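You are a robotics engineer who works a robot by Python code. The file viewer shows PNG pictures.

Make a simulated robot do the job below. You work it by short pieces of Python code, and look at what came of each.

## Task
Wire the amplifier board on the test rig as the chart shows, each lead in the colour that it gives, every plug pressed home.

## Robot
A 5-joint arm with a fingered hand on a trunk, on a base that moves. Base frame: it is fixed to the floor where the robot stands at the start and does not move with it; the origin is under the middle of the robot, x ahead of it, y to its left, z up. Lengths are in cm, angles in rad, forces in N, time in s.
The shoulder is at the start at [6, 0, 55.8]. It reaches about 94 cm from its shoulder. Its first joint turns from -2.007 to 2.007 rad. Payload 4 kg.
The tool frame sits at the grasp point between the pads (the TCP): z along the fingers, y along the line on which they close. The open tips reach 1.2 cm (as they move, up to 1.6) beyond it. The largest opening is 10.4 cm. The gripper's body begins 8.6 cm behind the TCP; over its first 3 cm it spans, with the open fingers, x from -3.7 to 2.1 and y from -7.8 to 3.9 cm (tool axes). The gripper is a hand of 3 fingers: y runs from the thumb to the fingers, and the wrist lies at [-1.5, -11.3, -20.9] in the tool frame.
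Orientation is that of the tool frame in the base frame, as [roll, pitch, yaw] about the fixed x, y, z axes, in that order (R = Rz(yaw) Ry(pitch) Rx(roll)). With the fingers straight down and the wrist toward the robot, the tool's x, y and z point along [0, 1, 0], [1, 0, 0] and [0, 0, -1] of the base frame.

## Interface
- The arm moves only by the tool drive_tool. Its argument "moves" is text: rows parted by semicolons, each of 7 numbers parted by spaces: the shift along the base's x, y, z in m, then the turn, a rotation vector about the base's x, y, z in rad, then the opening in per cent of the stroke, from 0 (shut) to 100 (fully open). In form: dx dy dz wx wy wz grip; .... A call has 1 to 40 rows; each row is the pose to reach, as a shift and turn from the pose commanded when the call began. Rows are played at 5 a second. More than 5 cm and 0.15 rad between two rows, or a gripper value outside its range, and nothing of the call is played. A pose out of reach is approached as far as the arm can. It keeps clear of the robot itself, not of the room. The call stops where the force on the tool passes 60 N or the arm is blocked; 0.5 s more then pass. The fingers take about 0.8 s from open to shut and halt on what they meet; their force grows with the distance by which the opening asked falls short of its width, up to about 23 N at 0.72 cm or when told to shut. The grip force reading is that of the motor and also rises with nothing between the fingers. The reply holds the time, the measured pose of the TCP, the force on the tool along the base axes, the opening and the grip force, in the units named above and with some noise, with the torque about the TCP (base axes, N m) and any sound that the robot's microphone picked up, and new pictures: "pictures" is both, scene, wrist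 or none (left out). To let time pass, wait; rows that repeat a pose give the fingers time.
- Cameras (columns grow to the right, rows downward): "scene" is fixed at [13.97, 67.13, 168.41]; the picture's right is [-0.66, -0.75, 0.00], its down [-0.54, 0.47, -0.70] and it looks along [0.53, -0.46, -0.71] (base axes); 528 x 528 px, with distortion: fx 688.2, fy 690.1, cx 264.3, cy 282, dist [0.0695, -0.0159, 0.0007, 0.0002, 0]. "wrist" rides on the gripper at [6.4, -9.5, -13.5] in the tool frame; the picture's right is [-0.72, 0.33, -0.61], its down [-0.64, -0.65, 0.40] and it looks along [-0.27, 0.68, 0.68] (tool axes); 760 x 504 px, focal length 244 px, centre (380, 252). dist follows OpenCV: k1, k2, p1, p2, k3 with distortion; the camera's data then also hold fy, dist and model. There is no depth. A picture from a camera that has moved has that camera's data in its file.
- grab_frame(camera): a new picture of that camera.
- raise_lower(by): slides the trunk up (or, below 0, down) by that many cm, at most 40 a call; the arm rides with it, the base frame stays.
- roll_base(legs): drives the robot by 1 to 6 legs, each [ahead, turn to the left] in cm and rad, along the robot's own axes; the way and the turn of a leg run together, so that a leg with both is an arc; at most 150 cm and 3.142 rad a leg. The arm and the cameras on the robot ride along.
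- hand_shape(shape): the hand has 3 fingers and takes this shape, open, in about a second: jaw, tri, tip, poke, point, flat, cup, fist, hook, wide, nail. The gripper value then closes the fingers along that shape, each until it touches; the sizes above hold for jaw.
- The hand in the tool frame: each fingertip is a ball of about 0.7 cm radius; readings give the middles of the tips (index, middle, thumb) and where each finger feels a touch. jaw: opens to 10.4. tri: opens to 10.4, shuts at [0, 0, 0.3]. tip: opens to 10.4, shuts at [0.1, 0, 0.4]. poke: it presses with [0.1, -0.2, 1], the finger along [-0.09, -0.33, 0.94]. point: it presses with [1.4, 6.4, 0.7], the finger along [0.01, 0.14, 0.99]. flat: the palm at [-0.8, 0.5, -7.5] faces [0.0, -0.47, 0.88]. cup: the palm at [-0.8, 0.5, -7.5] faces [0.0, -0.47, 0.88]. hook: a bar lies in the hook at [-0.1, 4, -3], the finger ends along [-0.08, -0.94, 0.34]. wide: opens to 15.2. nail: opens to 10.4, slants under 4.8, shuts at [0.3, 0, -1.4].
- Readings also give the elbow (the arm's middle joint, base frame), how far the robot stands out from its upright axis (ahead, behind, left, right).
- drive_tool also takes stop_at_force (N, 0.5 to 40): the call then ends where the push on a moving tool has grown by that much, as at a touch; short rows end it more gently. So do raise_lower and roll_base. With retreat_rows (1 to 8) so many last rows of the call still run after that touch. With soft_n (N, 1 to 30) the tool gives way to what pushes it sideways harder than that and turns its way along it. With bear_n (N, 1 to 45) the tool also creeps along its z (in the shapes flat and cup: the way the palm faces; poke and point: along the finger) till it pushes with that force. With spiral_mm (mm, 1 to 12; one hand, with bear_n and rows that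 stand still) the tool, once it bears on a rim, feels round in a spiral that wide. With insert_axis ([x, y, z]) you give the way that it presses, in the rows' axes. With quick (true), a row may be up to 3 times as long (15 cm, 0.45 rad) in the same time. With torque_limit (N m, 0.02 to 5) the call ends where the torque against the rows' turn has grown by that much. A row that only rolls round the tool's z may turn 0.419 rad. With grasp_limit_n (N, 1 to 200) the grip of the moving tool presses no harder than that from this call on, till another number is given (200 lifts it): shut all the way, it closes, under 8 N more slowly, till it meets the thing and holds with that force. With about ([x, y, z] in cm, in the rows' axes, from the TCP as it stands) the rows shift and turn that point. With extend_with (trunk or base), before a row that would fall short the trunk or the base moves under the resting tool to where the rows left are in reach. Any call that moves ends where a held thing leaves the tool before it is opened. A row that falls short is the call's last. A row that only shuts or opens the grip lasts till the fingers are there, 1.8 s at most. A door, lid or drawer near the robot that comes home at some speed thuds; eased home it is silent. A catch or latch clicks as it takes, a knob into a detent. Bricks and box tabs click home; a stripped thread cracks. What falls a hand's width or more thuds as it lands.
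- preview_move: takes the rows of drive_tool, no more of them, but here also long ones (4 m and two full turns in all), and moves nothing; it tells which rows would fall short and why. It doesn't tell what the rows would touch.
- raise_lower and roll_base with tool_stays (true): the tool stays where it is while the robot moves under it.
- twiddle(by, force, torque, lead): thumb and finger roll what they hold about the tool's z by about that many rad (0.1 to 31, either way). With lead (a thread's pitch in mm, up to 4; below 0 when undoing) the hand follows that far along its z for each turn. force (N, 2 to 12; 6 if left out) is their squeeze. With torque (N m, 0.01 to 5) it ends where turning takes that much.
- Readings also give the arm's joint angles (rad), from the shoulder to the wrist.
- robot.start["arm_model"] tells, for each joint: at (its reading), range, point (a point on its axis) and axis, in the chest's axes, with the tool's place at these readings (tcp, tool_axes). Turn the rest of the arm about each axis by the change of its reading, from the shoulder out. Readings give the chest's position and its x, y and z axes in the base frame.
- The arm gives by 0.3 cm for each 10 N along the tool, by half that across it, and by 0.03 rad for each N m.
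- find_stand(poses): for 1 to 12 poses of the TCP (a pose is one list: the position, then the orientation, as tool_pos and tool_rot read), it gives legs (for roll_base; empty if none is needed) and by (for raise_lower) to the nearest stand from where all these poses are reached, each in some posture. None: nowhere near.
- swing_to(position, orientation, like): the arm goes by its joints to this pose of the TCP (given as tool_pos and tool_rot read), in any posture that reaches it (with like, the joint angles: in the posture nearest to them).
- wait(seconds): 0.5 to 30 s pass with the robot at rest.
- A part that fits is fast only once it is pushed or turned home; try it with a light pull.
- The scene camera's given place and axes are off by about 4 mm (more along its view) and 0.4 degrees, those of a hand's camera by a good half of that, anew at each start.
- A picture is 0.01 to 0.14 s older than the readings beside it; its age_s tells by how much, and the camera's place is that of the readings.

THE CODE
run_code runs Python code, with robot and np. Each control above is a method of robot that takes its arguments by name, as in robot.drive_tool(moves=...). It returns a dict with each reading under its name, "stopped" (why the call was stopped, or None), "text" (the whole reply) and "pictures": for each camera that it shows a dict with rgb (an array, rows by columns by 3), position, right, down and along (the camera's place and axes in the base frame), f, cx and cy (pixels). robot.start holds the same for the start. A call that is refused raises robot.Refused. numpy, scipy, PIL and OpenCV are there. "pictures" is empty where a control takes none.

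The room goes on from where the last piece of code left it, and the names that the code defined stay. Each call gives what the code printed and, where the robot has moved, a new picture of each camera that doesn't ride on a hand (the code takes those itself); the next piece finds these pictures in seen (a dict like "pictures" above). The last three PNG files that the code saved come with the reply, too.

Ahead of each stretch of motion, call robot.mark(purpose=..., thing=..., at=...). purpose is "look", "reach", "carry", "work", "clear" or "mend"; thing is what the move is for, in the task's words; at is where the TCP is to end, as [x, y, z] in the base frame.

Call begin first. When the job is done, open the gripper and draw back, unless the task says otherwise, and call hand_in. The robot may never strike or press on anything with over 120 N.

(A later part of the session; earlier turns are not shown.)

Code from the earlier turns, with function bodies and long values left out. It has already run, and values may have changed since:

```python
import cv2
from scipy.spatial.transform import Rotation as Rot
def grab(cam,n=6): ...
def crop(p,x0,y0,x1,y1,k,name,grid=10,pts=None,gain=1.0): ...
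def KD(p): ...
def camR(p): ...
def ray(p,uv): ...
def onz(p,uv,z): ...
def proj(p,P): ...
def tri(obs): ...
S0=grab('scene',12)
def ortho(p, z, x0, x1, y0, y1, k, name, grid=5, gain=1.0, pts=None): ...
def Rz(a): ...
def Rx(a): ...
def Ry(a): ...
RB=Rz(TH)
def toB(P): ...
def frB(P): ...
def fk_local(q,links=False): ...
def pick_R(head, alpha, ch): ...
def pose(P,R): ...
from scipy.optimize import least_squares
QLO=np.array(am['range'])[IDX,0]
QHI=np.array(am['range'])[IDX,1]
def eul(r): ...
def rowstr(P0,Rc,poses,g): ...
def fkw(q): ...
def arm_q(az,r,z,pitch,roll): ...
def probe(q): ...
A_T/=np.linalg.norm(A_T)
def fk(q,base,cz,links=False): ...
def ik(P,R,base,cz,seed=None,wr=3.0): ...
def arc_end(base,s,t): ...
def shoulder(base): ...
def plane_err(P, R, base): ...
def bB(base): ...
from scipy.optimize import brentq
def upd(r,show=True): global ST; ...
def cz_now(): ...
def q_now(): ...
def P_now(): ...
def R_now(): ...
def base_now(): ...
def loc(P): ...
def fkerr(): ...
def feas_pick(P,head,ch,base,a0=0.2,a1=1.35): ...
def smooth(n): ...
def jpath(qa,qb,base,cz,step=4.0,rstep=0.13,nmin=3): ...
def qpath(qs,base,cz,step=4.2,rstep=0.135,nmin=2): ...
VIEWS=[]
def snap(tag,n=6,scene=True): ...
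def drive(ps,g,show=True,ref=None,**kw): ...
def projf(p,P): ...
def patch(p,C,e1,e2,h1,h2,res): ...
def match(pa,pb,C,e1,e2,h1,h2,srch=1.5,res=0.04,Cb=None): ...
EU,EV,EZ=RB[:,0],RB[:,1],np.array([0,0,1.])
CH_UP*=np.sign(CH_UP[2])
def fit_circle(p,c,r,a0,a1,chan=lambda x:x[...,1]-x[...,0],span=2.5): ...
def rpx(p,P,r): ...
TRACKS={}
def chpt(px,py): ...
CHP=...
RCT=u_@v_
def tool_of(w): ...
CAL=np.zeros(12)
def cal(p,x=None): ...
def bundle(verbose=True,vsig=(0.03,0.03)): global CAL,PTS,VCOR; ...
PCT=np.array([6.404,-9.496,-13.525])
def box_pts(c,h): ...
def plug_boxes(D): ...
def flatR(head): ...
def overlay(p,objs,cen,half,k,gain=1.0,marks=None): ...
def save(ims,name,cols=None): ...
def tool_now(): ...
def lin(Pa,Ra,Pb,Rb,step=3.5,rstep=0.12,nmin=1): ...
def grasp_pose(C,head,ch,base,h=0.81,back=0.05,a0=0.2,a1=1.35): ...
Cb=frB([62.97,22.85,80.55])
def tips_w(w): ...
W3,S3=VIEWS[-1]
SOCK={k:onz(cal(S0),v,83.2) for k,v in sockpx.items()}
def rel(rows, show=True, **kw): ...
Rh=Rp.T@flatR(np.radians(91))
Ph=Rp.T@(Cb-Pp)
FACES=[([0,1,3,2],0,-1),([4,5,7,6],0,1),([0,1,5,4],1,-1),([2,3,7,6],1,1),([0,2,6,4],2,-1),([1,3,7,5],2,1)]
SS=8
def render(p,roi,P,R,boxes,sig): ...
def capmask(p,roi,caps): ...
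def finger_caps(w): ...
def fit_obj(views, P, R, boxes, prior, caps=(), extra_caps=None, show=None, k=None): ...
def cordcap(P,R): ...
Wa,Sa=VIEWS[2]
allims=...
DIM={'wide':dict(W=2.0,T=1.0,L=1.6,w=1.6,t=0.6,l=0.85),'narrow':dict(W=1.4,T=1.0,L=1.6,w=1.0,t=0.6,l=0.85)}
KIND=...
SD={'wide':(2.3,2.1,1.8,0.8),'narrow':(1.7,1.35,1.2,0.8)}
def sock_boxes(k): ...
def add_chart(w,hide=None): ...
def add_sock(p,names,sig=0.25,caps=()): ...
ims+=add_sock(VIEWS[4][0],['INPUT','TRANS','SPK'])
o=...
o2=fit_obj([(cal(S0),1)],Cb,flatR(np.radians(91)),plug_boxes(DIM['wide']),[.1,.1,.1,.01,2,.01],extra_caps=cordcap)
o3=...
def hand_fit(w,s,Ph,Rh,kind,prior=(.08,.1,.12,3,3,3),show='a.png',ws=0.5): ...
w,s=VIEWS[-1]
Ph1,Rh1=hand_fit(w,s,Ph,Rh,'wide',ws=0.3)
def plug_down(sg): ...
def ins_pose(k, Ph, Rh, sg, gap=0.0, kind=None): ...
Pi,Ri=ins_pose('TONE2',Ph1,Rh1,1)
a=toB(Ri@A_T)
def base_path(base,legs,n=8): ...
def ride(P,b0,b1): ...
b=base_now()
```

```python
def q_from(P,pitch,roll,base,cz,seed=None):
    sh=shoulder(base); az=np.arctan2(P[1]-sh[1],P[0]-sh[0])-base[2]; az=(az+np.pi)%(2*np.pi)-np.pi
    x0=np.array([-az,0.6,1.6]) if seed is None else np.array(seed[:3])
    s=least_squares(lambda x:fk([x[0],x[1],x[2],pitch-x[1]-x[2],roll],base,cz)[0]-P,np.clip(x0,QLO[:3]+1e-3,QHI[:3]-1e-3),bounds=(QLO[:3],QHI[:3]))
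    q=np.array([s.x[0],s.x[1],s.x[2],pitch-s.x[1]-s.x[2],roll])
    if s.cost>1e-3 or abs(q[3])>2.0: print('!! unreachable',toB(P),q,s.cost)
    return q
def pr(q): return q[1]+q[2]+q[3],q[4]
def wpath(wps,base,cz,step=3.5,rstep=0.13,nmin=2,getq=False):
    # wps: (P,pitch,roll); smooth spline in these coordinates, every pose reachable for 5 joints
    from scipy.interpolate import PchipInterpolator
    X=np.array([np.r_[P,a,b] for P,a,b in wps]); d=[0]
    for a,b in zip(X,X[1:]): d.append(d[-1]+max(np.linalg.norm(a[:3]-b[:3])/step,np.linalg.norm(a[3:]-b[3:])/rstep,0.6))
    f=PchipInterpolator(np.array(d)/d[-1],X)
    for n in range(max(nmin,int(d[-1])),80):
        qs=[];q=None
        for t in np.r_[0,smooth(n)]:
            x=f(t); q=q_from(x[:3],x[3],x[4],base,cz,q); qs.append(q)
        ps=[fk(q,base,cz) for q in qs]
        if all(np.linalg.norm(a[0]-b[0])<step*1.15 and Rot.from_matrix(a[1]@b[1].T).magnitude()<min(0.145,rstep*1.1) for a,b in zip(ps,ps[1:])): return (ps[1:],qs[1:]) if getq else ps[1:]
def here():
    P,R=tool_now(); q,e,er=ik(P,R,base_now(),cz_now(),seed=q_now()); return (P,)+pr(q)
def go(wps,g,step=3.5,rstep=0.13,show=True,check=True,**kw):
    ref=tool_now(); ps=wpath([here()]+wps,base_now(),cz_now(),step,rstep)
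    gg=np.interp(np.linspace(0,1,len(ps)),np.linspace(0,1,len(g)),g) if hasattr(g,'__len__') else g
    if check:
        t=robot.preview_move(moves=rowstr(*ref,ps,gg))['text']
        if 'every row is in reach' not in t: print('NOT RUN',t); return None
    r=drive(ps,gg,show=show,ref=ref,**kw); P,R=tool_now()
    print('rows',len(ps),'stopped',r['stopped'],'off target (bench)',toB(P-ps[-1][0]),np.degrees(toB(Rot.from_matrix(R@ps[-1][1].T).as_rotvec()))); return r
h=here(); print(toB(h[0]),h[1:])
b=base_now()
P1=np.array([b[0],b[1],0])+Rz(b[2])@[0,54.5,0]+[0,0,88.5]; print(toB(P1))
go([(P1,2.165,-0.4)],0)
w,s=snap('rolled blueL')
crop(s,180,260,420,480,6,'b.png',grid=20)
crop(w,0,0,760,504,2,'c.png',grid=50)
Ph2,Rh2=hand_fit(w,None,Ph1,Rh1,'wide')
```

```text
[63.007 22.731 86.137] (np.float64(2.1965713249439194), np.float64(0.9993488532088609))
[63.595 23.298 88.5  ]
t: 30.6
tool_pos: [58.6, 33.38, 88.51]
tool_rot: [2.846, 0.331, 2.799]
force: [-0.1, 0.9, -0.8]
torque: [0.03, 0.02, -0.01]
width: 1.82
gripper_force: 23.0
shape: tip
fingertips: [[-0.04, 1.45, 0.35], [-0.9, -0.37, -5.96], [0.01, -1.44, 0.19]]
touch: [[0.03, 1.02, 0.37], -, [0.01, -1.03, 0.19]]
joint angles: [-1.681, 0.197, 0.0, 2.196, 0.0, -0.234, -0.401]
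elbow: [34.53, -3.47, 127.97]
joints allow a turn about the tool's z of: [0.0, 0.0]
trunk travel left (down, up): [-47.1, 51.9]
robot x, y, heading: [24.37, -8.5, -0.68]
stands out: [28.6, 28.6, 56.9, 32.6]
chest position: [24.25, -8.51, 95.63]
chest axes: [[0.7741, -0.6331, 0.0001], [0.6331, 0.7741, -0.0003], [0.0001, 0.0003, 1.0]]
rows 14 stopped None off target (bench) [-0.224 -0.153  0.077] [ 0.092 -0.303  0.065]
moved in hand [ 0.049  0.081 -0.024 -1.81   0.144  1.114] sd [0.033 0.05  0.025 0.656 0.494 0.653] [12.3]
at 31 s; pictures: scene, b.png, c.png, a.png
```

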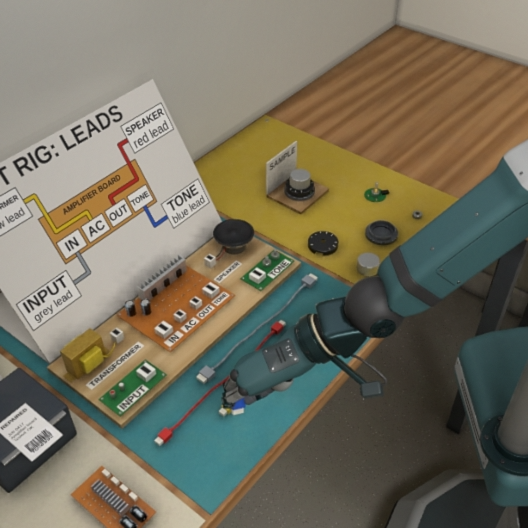

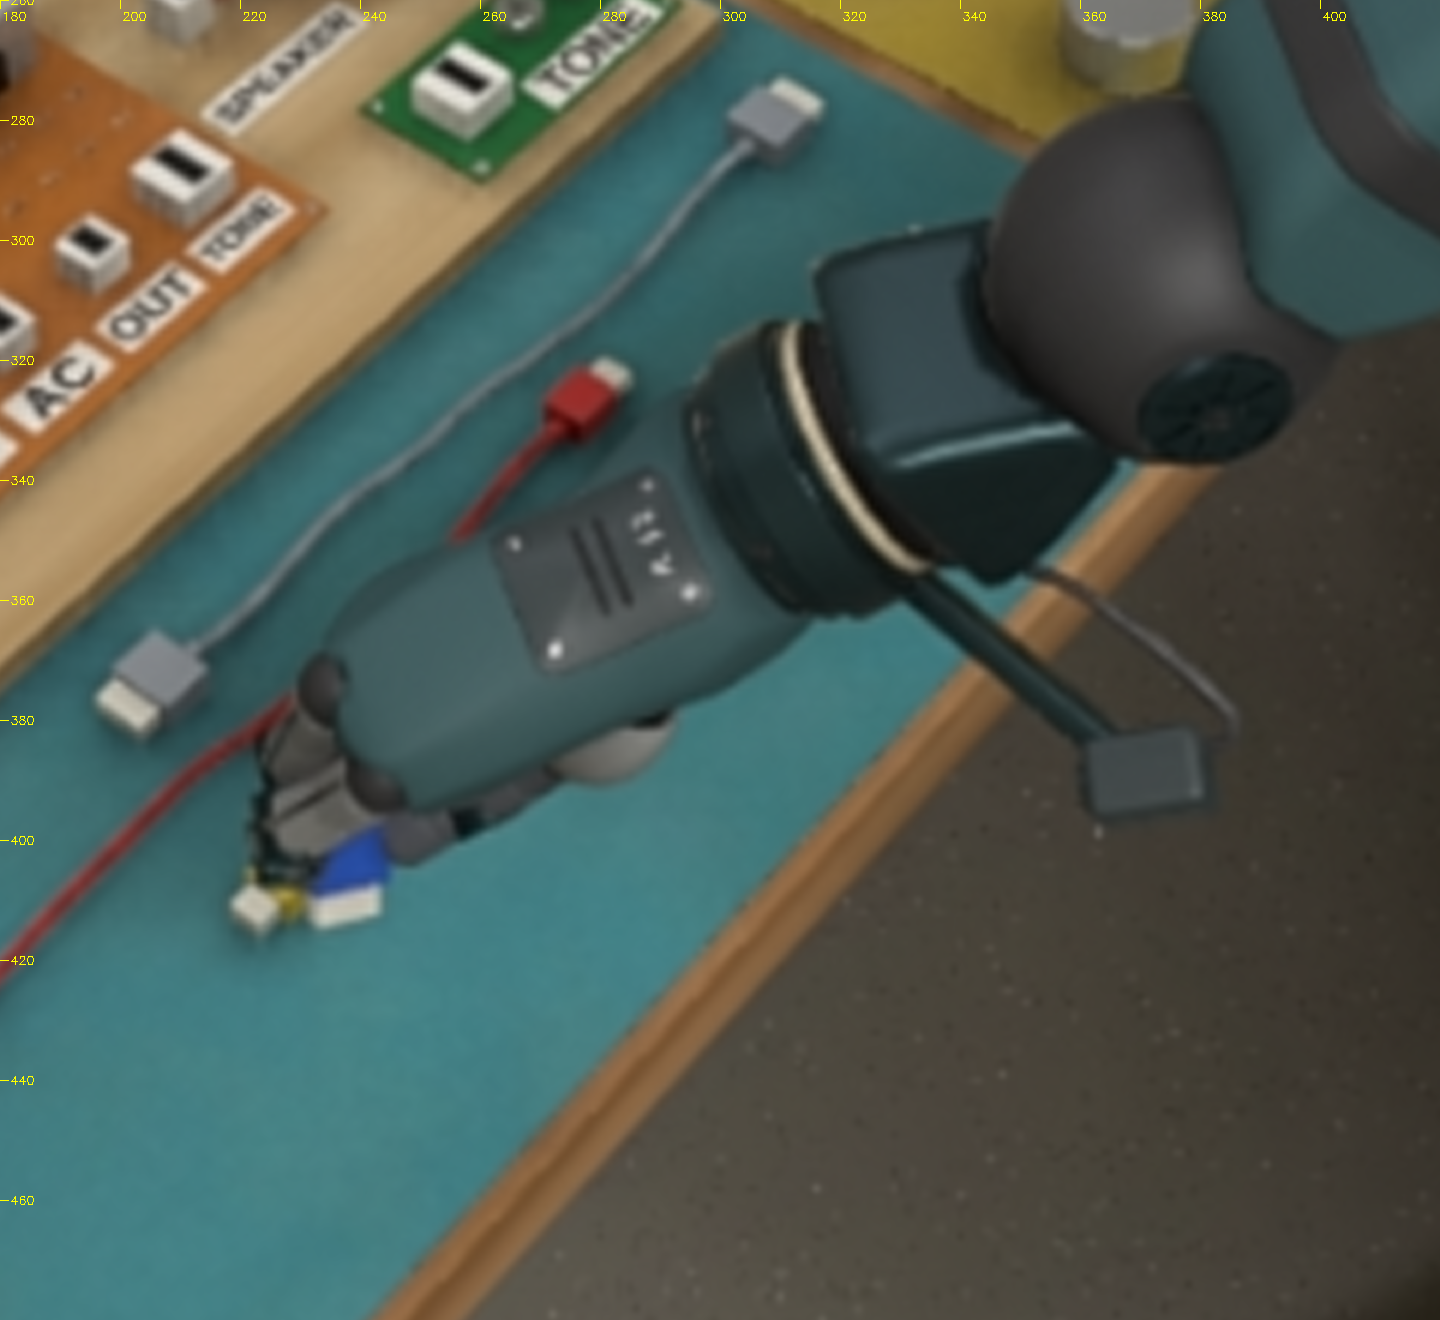

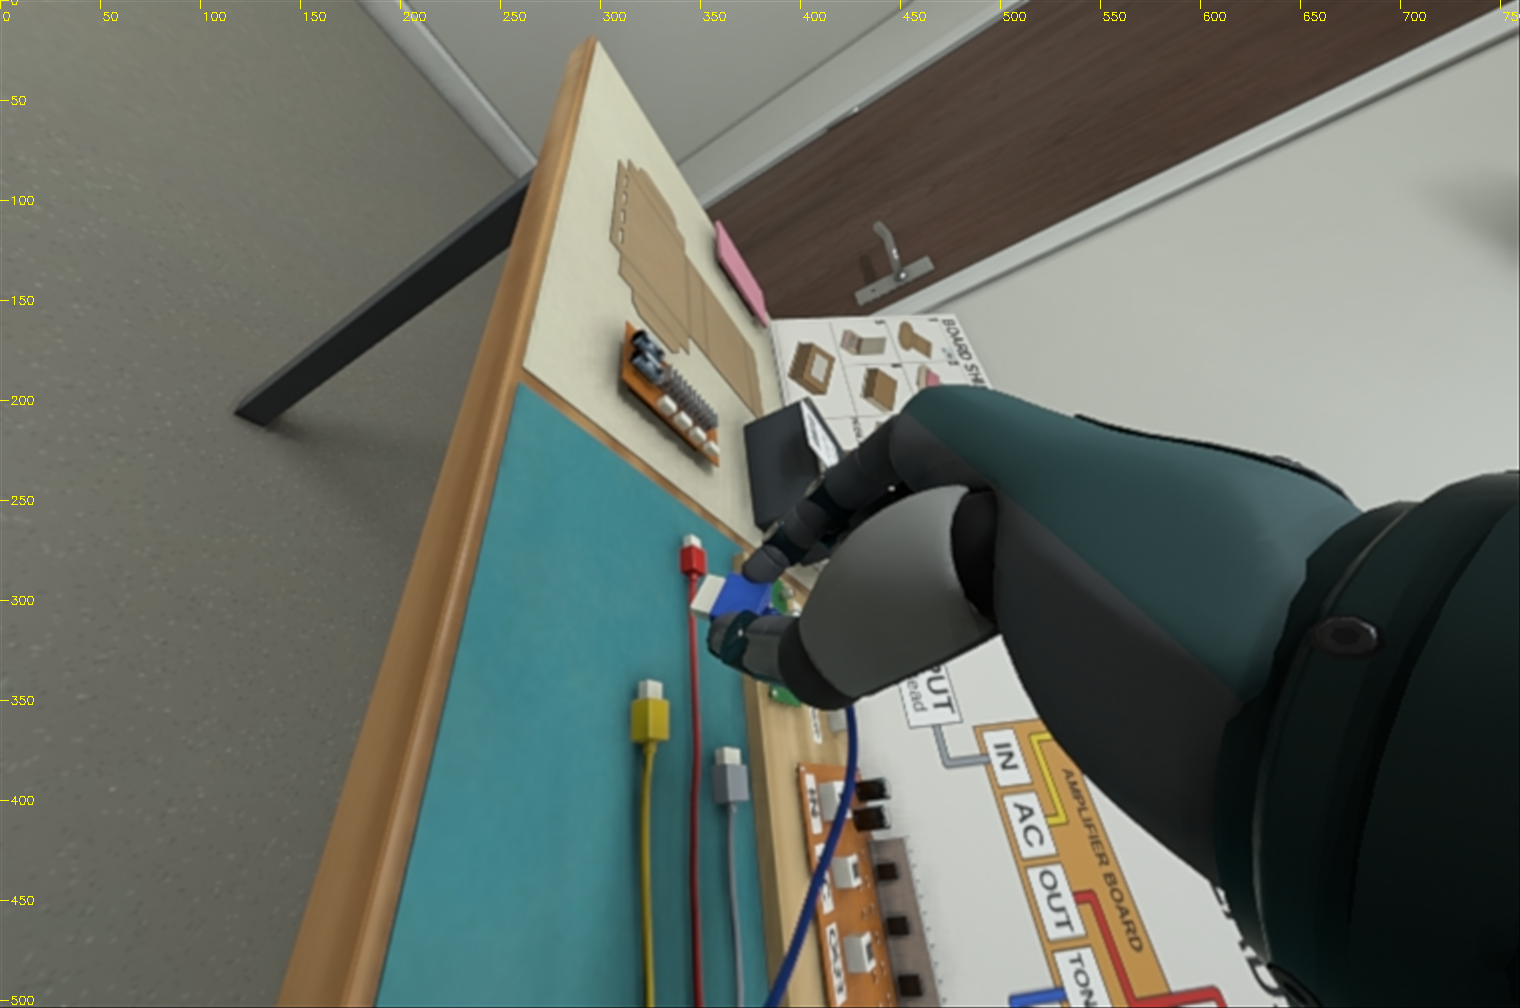

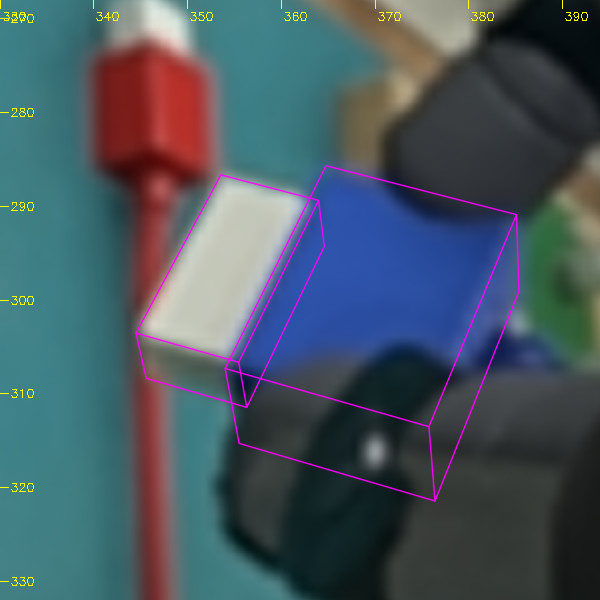

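```python
print([toB(onz(cal(w),uv,0))[:2] for uv in[(117,206),(132,213)]],toB(tri([(cal(w),(132,213)),(cal(W3),(246,391))])[0]))
print('edge',[toB(onz(cal(w),uv,80))[:2] for uv in[(295,20),(170,500)]])
LEG_L=np.array([61.5,79.0]);LEG_R=np.array([53.0,-53.0]);LEG_R2=np.array([49.5,-53.0])
EDGE_U=57.5; SIDE_V=-46.5
def clear(b):
    # smallest clearances: torso to table edges, base to legs
    p=bB(b); h=np.radians(p[2]); R2=np.array([[np.cos(h),-np.sin(h)],[np.sin(h),np.cos(h)]])
    cs=np.array([[sx*12.5,sy*19] for sx in(-1,1) for sy in(-1,1)])@R2.T+p[:2]
    out=[EDGE_U-cs[:,0].max(),cs[:,1].min()-SIDE_V]
    for L in(LEG_L,LEG_R2):
        l=R2.T@(L-p[:2]); wheel=np.linalg.norm(np.maximum(np.abs(l)-[12,32.6],0))
        out.append(min(np.linalg.norm(l)-29.5,wheel))
    return np.array(out)
def report(legs,Pt=None):
    b=base_now(); bp=base_path(b,legs); Pn=tool_now()[0]
    print('legs',np.round(legs,3).tolist(),'end',bB(bp[-1]),'min clear',np.min([clear(x) for x in bp],0))
    print('tool path',np.round([toB(ride(Pn,b,x))[:2] for x in bp[::2]],1).tolist()); return bp[-1]
Pi,Ri=ins_pose('TONE2',Ph1,Rh1,1)
b=base_now()
for s1,t1,Rr in[(0,0,54.5),(-10,-0.28,56),(-12,-0.35,58),(-15,-0.40,58)]:
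    b1=arc_end(b,s1,t1); th=brentq(lambda t:plane_err(Pi,Ri,arc_end(b1,-Rr*t,-t)),0.4,2.0)
    be=report([[s1,t1],[-Rr*th,-th]]); print(ik(Pi,Ri,be,cz_now())[:2])
```

```text
[array([63.194, 80.663]), array([67.097, 80.605])] [60.242 56.886 35.602]
edge [array([57.769, 83.699]), array([57.786, 14.125])]
legs [[0.0, 0.0], [-84.565, -1.552]] end [  27.036   63.722 -137.881] min clear [ 8.449 12.124  8.199 19.213]
tool path [[63.3, 23.1], [63.3, 23.1], [63.3, 23.1], [63.3, 23.1], [63.3, 23.1], [63.3, 23.3], [63.3, 23.4], [63.3, 23.5], [63.4, 23.6]]
(array([-1.624,  1.115,  0.746,  0.305, -1.043]), np.float64(2.9021270620712704e-08))
legs [[-10.0, -0.28], [-70.832, -1.265]] end [  29.964   60.815 -137.492] min clear [ 5.483 12.124  6.903 19.213]
tool path [[63.3, 23.1], [64.1, 22.1], [64.9, 21.1], [65.6, 20.0], [66.1, 18.8], [66.0, 19.4], [66.1, 19.9], [66.3, 20.5], [66.6, 20.9]]
(array([-1.618,  0.933,  1.092,  0.141, -1.043]), np.float64(2.661393299039107e-08))
legs [[-12.0, -0.35], [-68.047, -1.173]] end [  30.374   60.414 -136.252] min clear [ 4.957 12.124  6.752 19.213]
tool path [[63.3, 23.1], [64.4, 21.8], [65.4, 20.3], [66.2, 18.8], [66.9, 17.2], [66.7, 18.3], [66.8, 19.4], [67.2, 20.4], [67.9, 21.3]]
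(array([-1.596,  0.908,  1.138,  0.119, -1.043]), np.float64(2.506774331497037e-08))
legs [[-15.0, -0.4], [-65.316, -1.126]] end [  30.263   60.524 -136.419] min clear [ 5.084 12.124  6.792 19.213]
tool path [[63.3, 23.1], [64.4, 21.8], [65.3, 20.4], [66.0, 18.9], [66.6, 17.4], [66.4, 18.4], [66.6, 19.5], [67.0, 20.5], [67.7, 21.3]]
(array([-1.599,  0.914,  1.127,  0.125, -1.043]), np.float64(2.5325556936067186e-08))
at 31 s; pictures: none, as the robot has not moved
```

```python
LEG_L=np.array([63.0,80.5]); EDGE_U=57.7
th=brentq(lambda t:plane_err(Pi,Ri,arc_end(b,-54.5*t,-t)),0.4,2.0)
be=report([[-54.5*th,-th]])
upd(robot.roll_base(legs=[[float(-54.5*th),float(-th)]]))
print(bB(base_now()),ik(Pi,Ri,base_now(),cz_now()),toB(tool_now()[0]))
w,s=snap('left blueL')
crop(s,100,200,420,480,5,'b.png',grid=20)
crop(w,0,0,760,504,2,'c.png',grid=50)
Ph2,Rh2=hand_fit(w,None,Ph1,Rh1,'wide')
```

```text
legs [[-84.565, -1.552]] end [  27.036   63.722 -137.881] min clear [ 8.649 12.124 10.185 19.213]
tool path [[63.3, 23.1], [63.3, 23.3], [63.3, 23.4], [63.3, 23.5], [63.4, 23.6]]
t: 35.8
tool_pos: [58.66, 33.49, 88.42]
tool_rot: [2.845, 0.329, 1.248]
force: [0.0, 0.3, -0.2]
torque: [-0.03, 0.04, -0.01]
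width: 1.76
gripper_force: 23.0
shape: tip
fingertips: [[0.12, 1.41, 0.3], [-0.9, -0.37, -5.96], [0.01, -1.33, 0.25]]
touch: [[0.13, 1.11, 0.23], -, [0.03, -0.87, 0.23]]
joint angles: [-1.681, 0.197, 0.0, 2.196, 0.0, -0.232, -0.4]
elbow: [21.01, 56.71, 128.42]
trunk travel left (down, up): [-47.0, 52.0]
robot x, y, heading: [15.87, 66.86, -2.235]
stands out: [28.6, 28.6, 57.0, 32.6]
chest position: [16.01, 66.89, 95.66]
chest axes: [[-0.6172, -0.7868, -0.0001], [0.7868, -0.6172, -0.0002], [0.0001, -0.0002, 1.0]]
cut short: leg 1
[  27.051   63.236 -137.812] (array([-1.627,  1.095,  0.785,  0.286, -1.041]), np.float64(2.7409930015353147e-06), array([ 0.087, -0.061,  0.148])) [63.646 23.05  88.522]
moved in hand [-0.058  0.044 -0.009 -2.835 -1.633 -3.266] sd [0.042 0.061 0.027 1.08  0.992 1.926] [9.9]
at 36 s; pictures: scene, b.png, c.png, a.png
```

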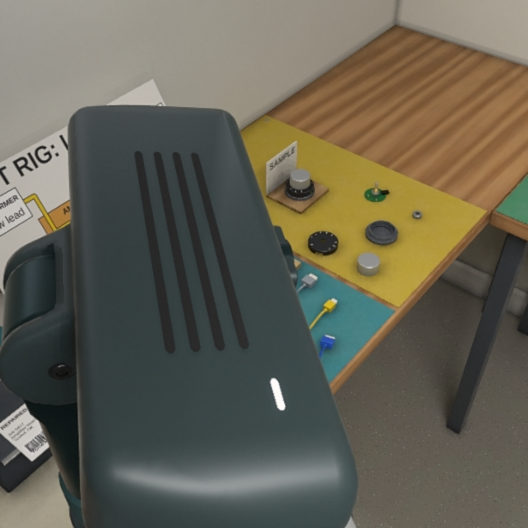

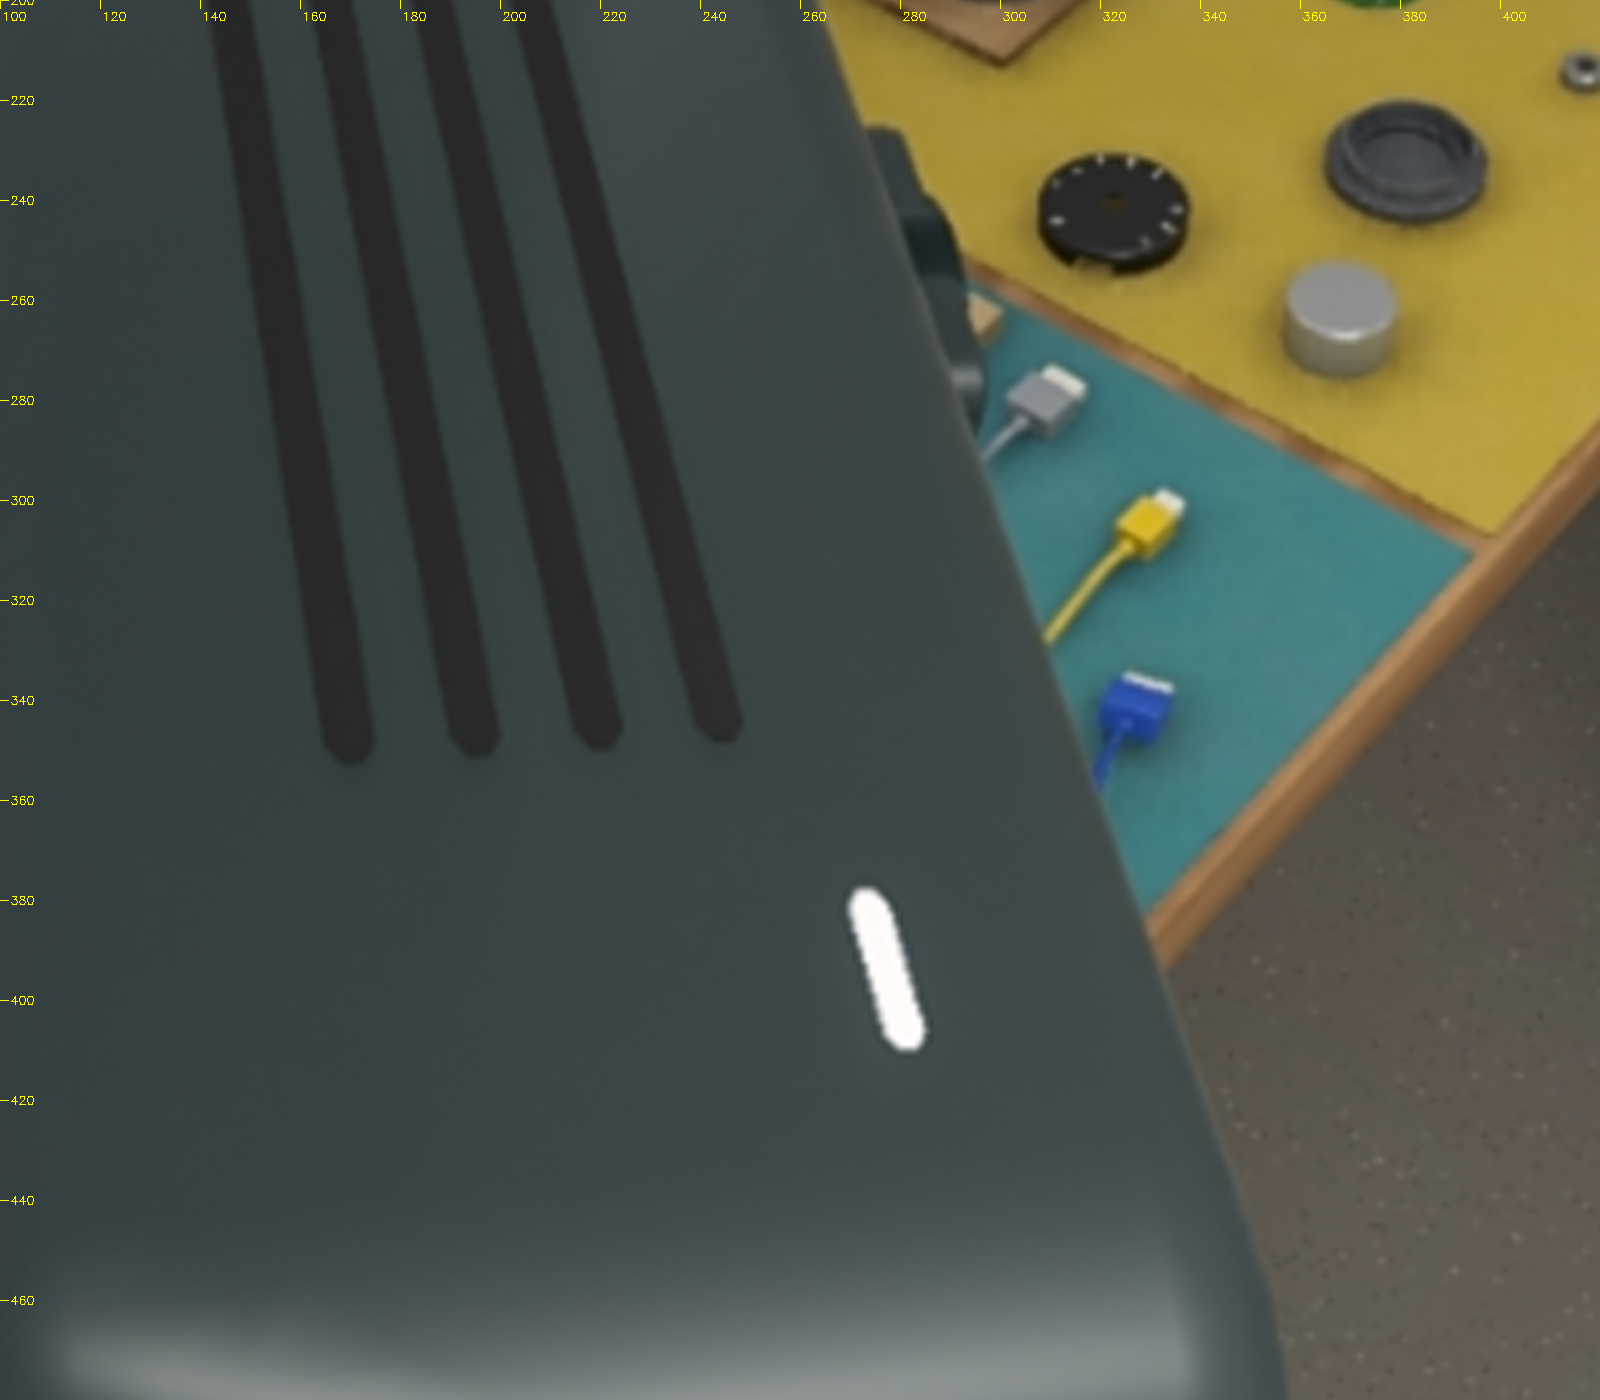

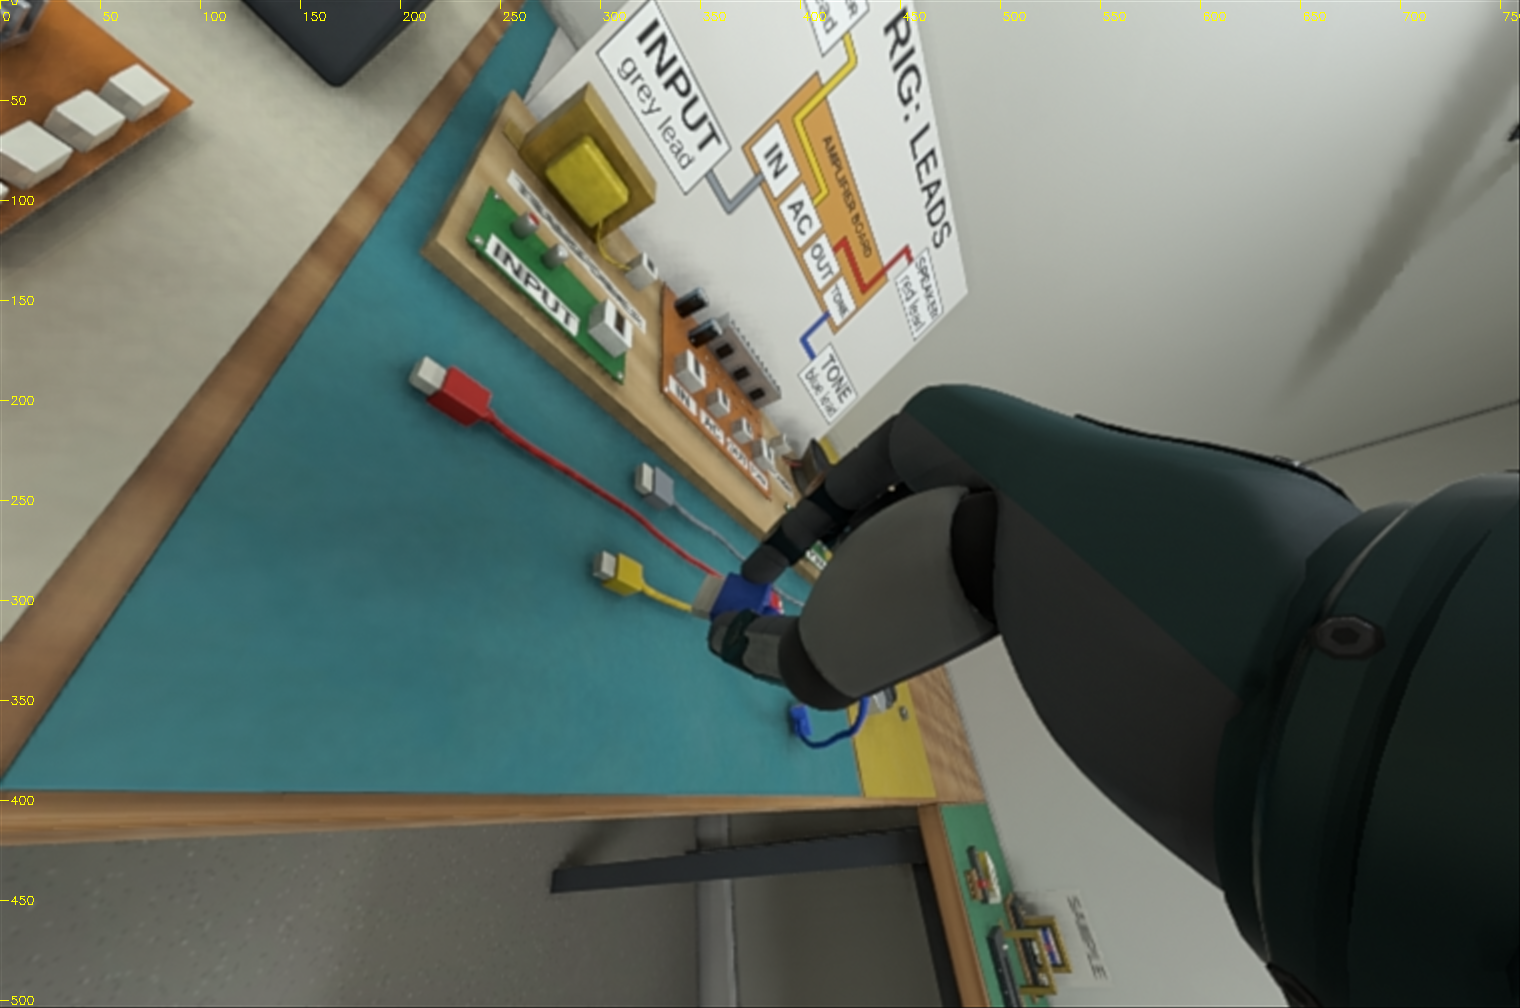

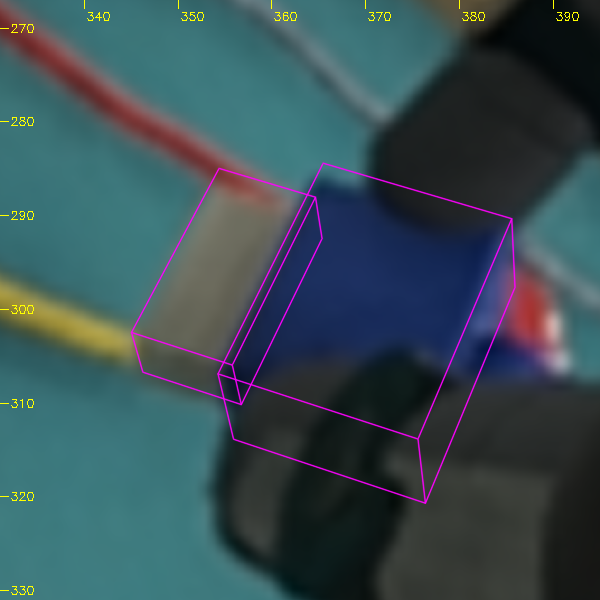

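```python
qi,e,er=ik(Pi+[0,0,1.6],Ri,base_now(),cz_now()); print(qi,e,er)
pi_,ri_=pr(qi)
go([(frB([71.5,17.5,88.8]),pi_,-0.72),(frB([78.5,7.5,88.5]),pi_,-0.98),(Pi+[0,0,1.6],pi_,ri_)],0)
w,s=snap('over TONE2',8)
crop(w,0,0,760,504,2,'c.png',grid=50)
def ins_view(w,k,Ph,Rh,name='a.png',gain=1.5,half=48):
    P,R=tool_of(w); D=DIM[KIND[k]]
    ob=[(P+R@Ph,R@Rh,plug_boxes(D),(255,0,255)),(SOCK[k],RB,[b[:2] for b in sock_boxes(k)],(0,255,0))]
    cen=(P+R@Ph+SOCK[k]-[0,0,0.8])/2
    save([overlay(cal(w),ob,cen,half,760/2/half,gain=gain),overlay(cal(w),[],cen,half,760/2/half,gain=gain)],name)
ins_view(w,'TONE2',Ph1,Rh1)
```

```text
[-1.627  1.079  0.77   0.316 -1.041] 2.7404900915795e-06 [ 0.087 -0.061  0.148]
t: 39.1
tool_pos: [80.31, 11.82, 86.61]
tool_rot: [-3.133, 0.795, 1.725]
force: [0.4, 0.2, 0.2]
torque: [0.01, 0.02, 0.03]
width: 1.76
gripper_force: 23.0
shape: tip
fingertips: [[0.12, 1.41, 0.3], [-0.9, -0.37, -5.96], [0.01, -1.33, 0.25]]
touch: [[0.15, 1.09, 0.32], -, [-0.06, -0.92, 0.13]]
joint angles: [-1.627, 1.082, 0.0, 0.761, 0.0, 0.325, -1.042]
elbow: [38.19, 44.05, 108.05]
joints allow a turn about the tool's z of: [0.0, 0.0]
trunk travel left (down, up): [-47.0, 52.0]
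robot x, y, heading: [15.87, 66.85, -2.235]
stands out: [28.6, 28.6, 86.9, 32.6]
chest position: [16.02, 66.89, 95.66]
chest axes: [[-0.6175, -0.7865, 0.0], [0.7865, -0.6175, -0.0002], [0.0002, -0.0001, 1.0]]
rows 11 stopped None off target (bench) [-0.01  -0.096  0.098] [-0.066  0.082 -0.15 ]
at 39 s; pictures: scene, c.png, a.png
```

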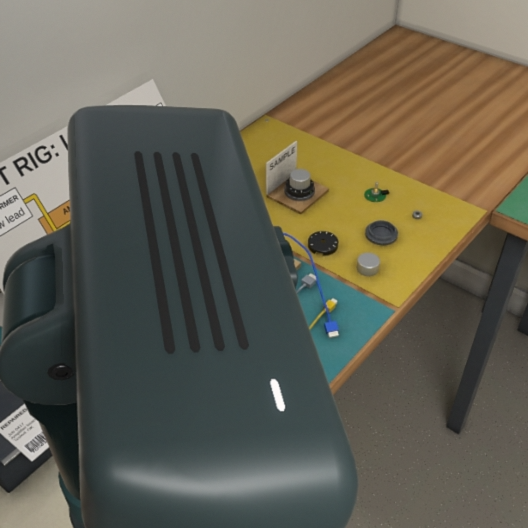

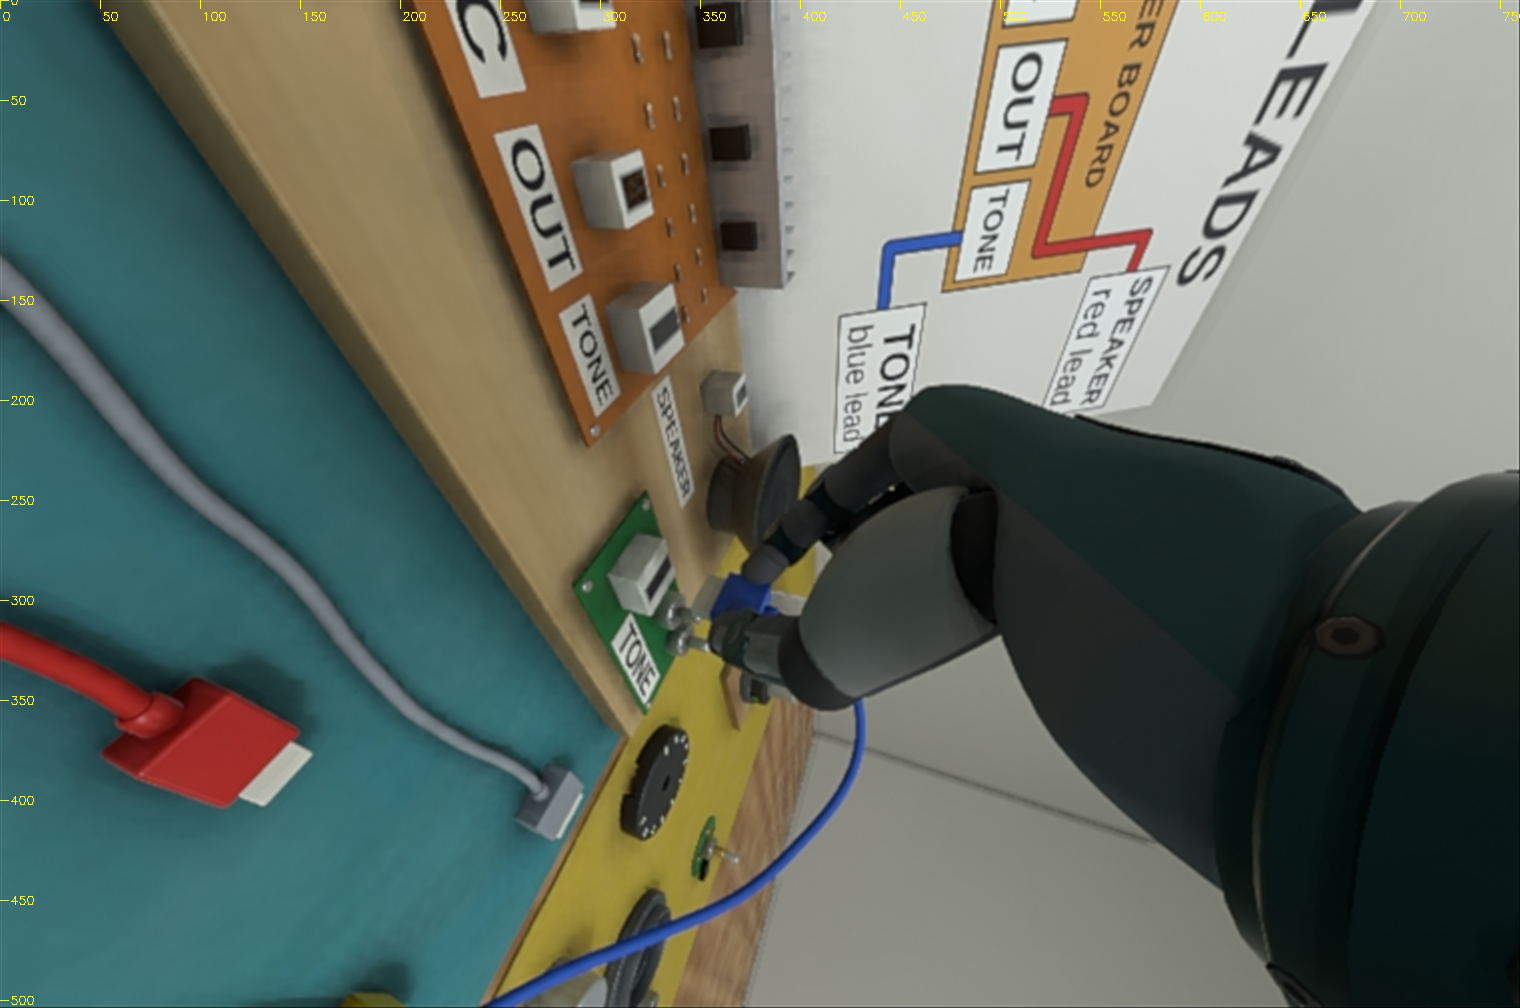

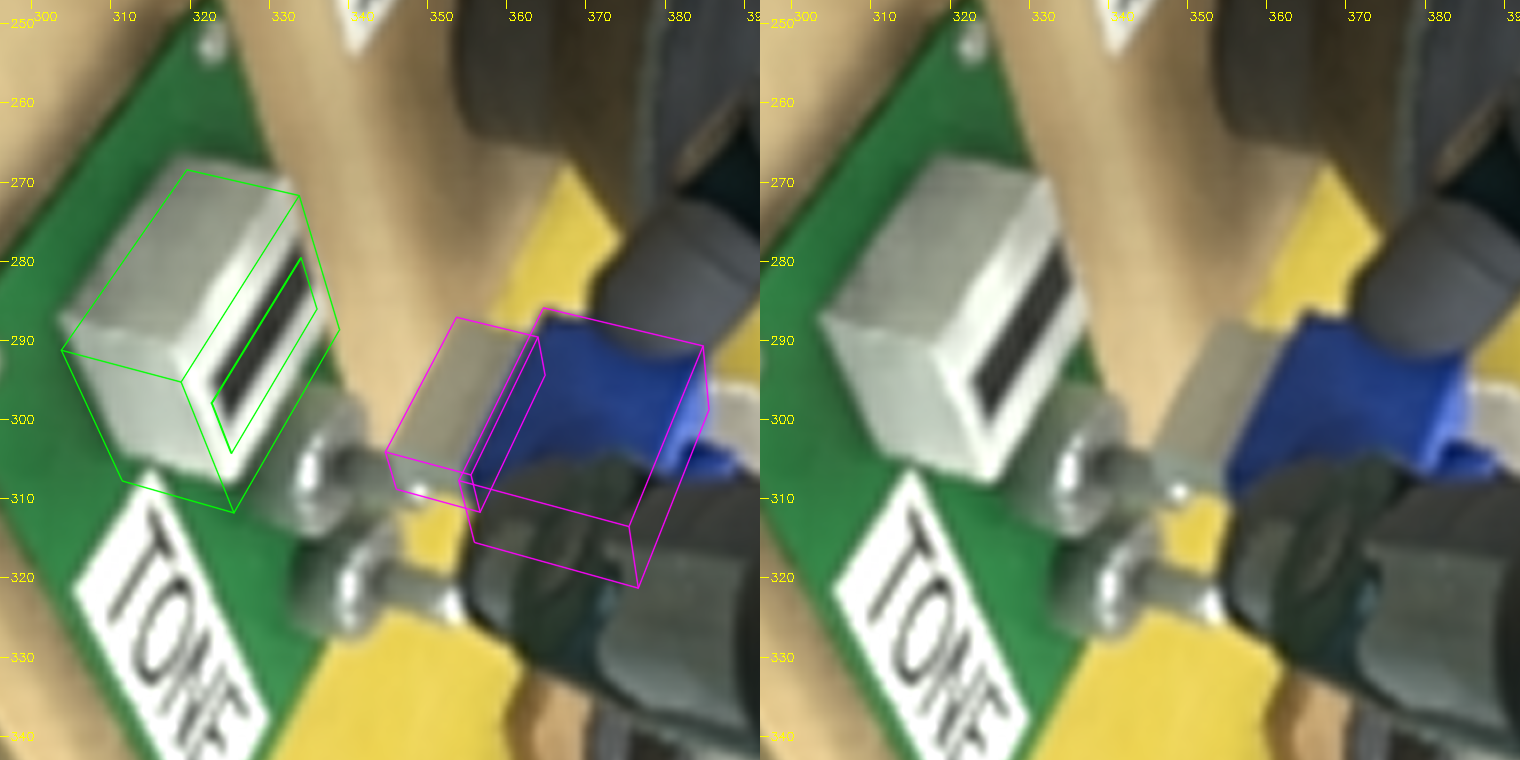

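```python
def locate(w,names,chart=True,caps=(),sig=(0.3,0.25),show=None,iters=2):
    # pose correction of one wrist view from known sockets and chart marks; returns the corrected view
    x=np.zeros(6)
    def cv_(x): 
        xx=CAL.copy(); xx[6:]+=x; return cal(w,xx)
    for it in range(iters):
        wc=cv_(x); obs=[];ims=[]
        for k in names:
            o=fit_obj([(wc,1)],SOCK[k],RB,sock_boxes(k),[.15,.15,.15,.01,.01,.01],k=250,caps=caps); ims+=o[5]
            obs.append(('s_'+k,projf(wc,o[0])[0],0.35))
        if chart:
            for k,(px,py,h1,h2) in CHP.items():
                nm='c_'+k
                if nm not in PTS: continue
                C=PTS[nm]; cs=np.array([C+a*h1*EV+b*h2*CH_UP for a in(-1,1) for b in(-1,1)])
                if ((cs-wc['position'])@wc['along']).min()<3: continue
                uv=projf(wc,cs)
                if uv.min()<3 or uv[:,0].max()>756 or uv[:,1].max()>500: continue
                a,b_,sc=match(cal(S0),wc,C,-EV,-CH_UP,h1,h2,srch=0.9)
                if sc>0.88: obs.append((nm,b_,0.3))
        X=np.array([PTS[o[0]] for o in obs]);UV=np.array([o[1] for o in obs]);sg=np.array([o[2] for o in obs])[:,None]
        s_=least_squares(lambda x:np.r_[x/np.repeat(sig,3),((projf(cv_(x),X)-UV)/sg).ravel()],x,loss='soft_l1',f_scale=2.0); x=s_.x
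    wc=cv_(x); print('view shift (bench)',toB(wc['position']-cal(w)['position']),'turn',x[3:],'res',{o[0]:np.round(e,1).tolist() for o,e in zip(obs,projf(wc,X)-UV)})
    if show: save(ims,show)
    return wc,obs
w6=VIEWS[-2][0]; w7=VIEWS[-1][0]; w5=VIEWS[-3][0]
wc6,ob6=locate(w6,['INPUT','TRANS','IN','AC'],show='a.png')
wc7,ob7=locate(w7,['TONE2','TONE','OUT','SPK'],show='b.png')
```

```text
view shift (bench) [ 0.025 -0.254 -0.057] turn [0.288 0.119 0.037] res {'s_INPUT': [0.0, 0.1], 's_TRANS': [0.1, -0.1], 's_IN': [-0.1, -0.1], 's_AC': [0.2, -0.1], 'c_red': [-0.1, 0.1], 'c_amp': [-0.0, 0.0], 'c_IN': [-0.1, -0.0], 'c_AC': [-0.0, 0.0], 'c_OUT': [-0.0, 0.0], 'c_TO': [0.0, 0.1], 'c_inp': [-0.0, -0.0], 'c_tone': [0.1, -0.0], 'c_grey': [0.0, -0.1], 'c_blue': [0.1, -0.0]}
view shift (bench) [ 0.071 -0.372 -0.023] turn [ 0.278  0.21  -0.027] res {'s_TONE2': [0.2, -0.2], 's_TONE': [0.1, -0.1], 's_OUT': [-0.6, 0.0], 's_SPK': [0.3, 0.3], 'c_spk': [-0.2, 0.1], 'c_red': [-0.3, 0.0], 'c_OUT': [0.2, -0.1], 'c_TO': [0.1, 0.0], 'c_blue': [0.1, 0.2]}
at 39 s; pictures: a.png, b.png
```

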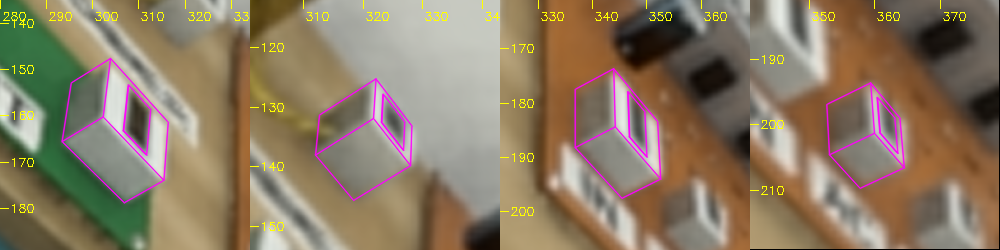

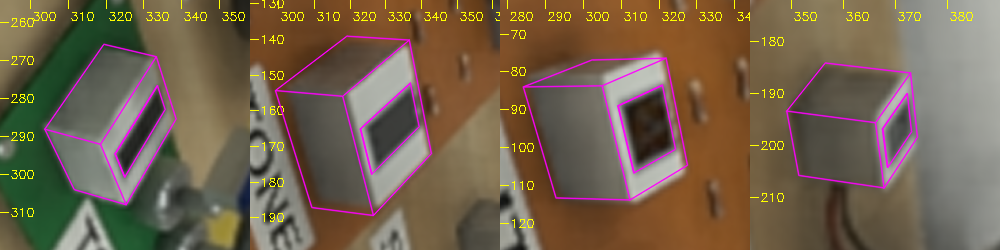

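```python
for w_,obs in((w6,ob6),(w7,ob7)):
    for nm,uv,sg in obs: TRACKS[nm].append((w_,uv,sg))
bundle(verbose='s_',vsig=(0.12,0.1)); print(VCOR)
for k in SOCK: SOCK[k]=PTS['s_'+k].copy()
def vcal(w):
    xx=CAL.copy(); xx[6:]+=VCOR.get(w['tag'],0); return cal(w,xx)
def true_tool(wc):
    # tool pose from a corrected wrist view
    Rc_=Rot.from_rotvec(np.radians(CAL[9:12])).as_matrix().T@camR(wc); pos=np.array(wc['position'])-Rc_.T@CAL[6:9]
    R=Rc_.T@RCT; return pos-R@PCT,R
for i in(2,3,4,5,7):
    w_,s_=VIEWS[i]; print(w_['tag'])
    Px,Rx_=hand_fit(w_,None,Ph1,Rh1,'wide',prior=(.05,.08,.08,2,2,2),show='a.png' if i==7 else None); print(Px)
Pt,Rt=true_tool(vcal(Wa)); print('rest pose in tool',Rt.T@(PTS['s_blueL']-Pt))
```

```text
cal [ 0.151  0.064  0.698 -0.124  0.51  -0.01  -0.114  0.005  0.132  0.188  0.207  0.2  ] 
sd [0.209 0.235 0.337 0.128 0.121 0.079 0.064 0.064 0.074 0.075 0.095 0.07 ] cost 26.20009303837659 167
s_TRANS [90.279 22.704 83.004] [0.132 0.063 0.084] [[0.2, 0.2], [-0.0, -0.0], [0.1, -0.0], [-0.0, -0.1], [-0.1, 0.0], [-0.0, 0.0]]
s_SPK [90.417  0.24  82.969] [0.167 0.093 0.091] [[-0.2, 0.1], [-0.0, -0.0], [0.2, 0.2], [0.0, 0.1], [-0.0, -0.0], [-0.0, 0.0]]
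s_INPUT [81.103 24.968 82.974] [0.098 0.056 0.082] [[-0.1, -0.2], [0.0, 0.1], [-0.1, -0.1], [-0.1, 0.1], [0.0, 0.0]]
s_IN [85.082 17.175 82.963] [0.12  0.058 0.083] [[0.0, 0.0], [-0.0, -0.0], [-0.0, -0.0], [0.0, 0.0]]
s_AC [85.071 13.372 82.991] [0.125 0.061 0.083] [[-0.0, 0.0], [0.2, -0.1], [0.0, 0.0], [-0.0, 0.1]]
s_OUT [85.093  9.558 82.972] [0.134 0.068 0.086] [[-0.1, -0.1], [-0.3, 0.0], [0.0, -0.1], [-0.0, -0.1]]
s_TONE [85.08   5.763 82.967] [0.143 0.077 0.089] [[0.0, 0.0], [0.1, -0.1], [-0.0, 0.1], [0.1, -0.0]]
s_TONE2 [81.18  -2.093 82.972] [0.131 0.102 0.089] [[0.2, 0.0], [0.1, -0.1], [0.0, 0.0], [-0.0, -0.0]]
s_blueL [62.995 22.895 80.47 ] [0.057 0.046 0.101] [[-0.0, -0.0], [0.1, -0.1], [-0.0, 0.1]]
{'pre blueL': array([ 0.028, -0.105, -0.016,  0.044,  0.044,  0.088]), 'start': array([-0.014, -0.004,  0.005, -0.007,  0.012, -0.009]), 'up': array([-0.004, -0.024, -0.002, -0.017,  0.009, -0.018]), 'over TONE2': array([-0.037,  0.083,  0.12 ,  0.047,  0.025, -0.009]), 'left blueL': array([0.017, 0.113, 0.115, 0.083, 0.026, 0.029]), 'lift blueL': array([ 0.067, -0.007, -0.105, -0.   , -0.097, -0.077]), 'low blueL': array([-0.077,  0.001, -0.081, -0.053, -0.001,  0.023]), 'at blueL': array([-0.006, -0.05 , -0.012, -0.064,  0.004,  0.005])}
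at blueL
moved in hand [-0.011 -0.021  0.021 -1.777 -0.171  1.061] sd [0.023 0.034 0.015 0.348 0.268 0.459] [6.9]
[-0.139 -0.031  0.592]
shut blueL
moved in hand [ 0.027 -0.068  0.023 -0.656  0.361 -0.907] sd [0.028 0.046 0.021 0.564 0.556 0.816] [7.1]
[-0.17  -0.067  0.627]
lift blueL
moved in hand [ 0.004 -0.041  0.033  0.369  0.304  0.355] sd [0.026 0.045 0.019 0.631 0.528 0.88 ] [6.8]
[-0.144 -0.045  0.614]
rolled blueL
moved in hand [ 0.052  0.028  0.011 -1.563  0.193  1.28 ] sd [0.026 0.045 0.021 0.651 0.539 0.711] [12.5]
[-0.113 -0.094  0.551]
over TONE2
moved in hand [ 0.013 -0.035  0.015  0.575 -0.209  0.806] sd [0.033 0.048 0.022 0.838 0.967 1.614] [7.8]
[-0.153 -0.054  0.598]
rest pose in tool [-0.223  0.089  0.777]
at 39 s; pictures: a.png
```

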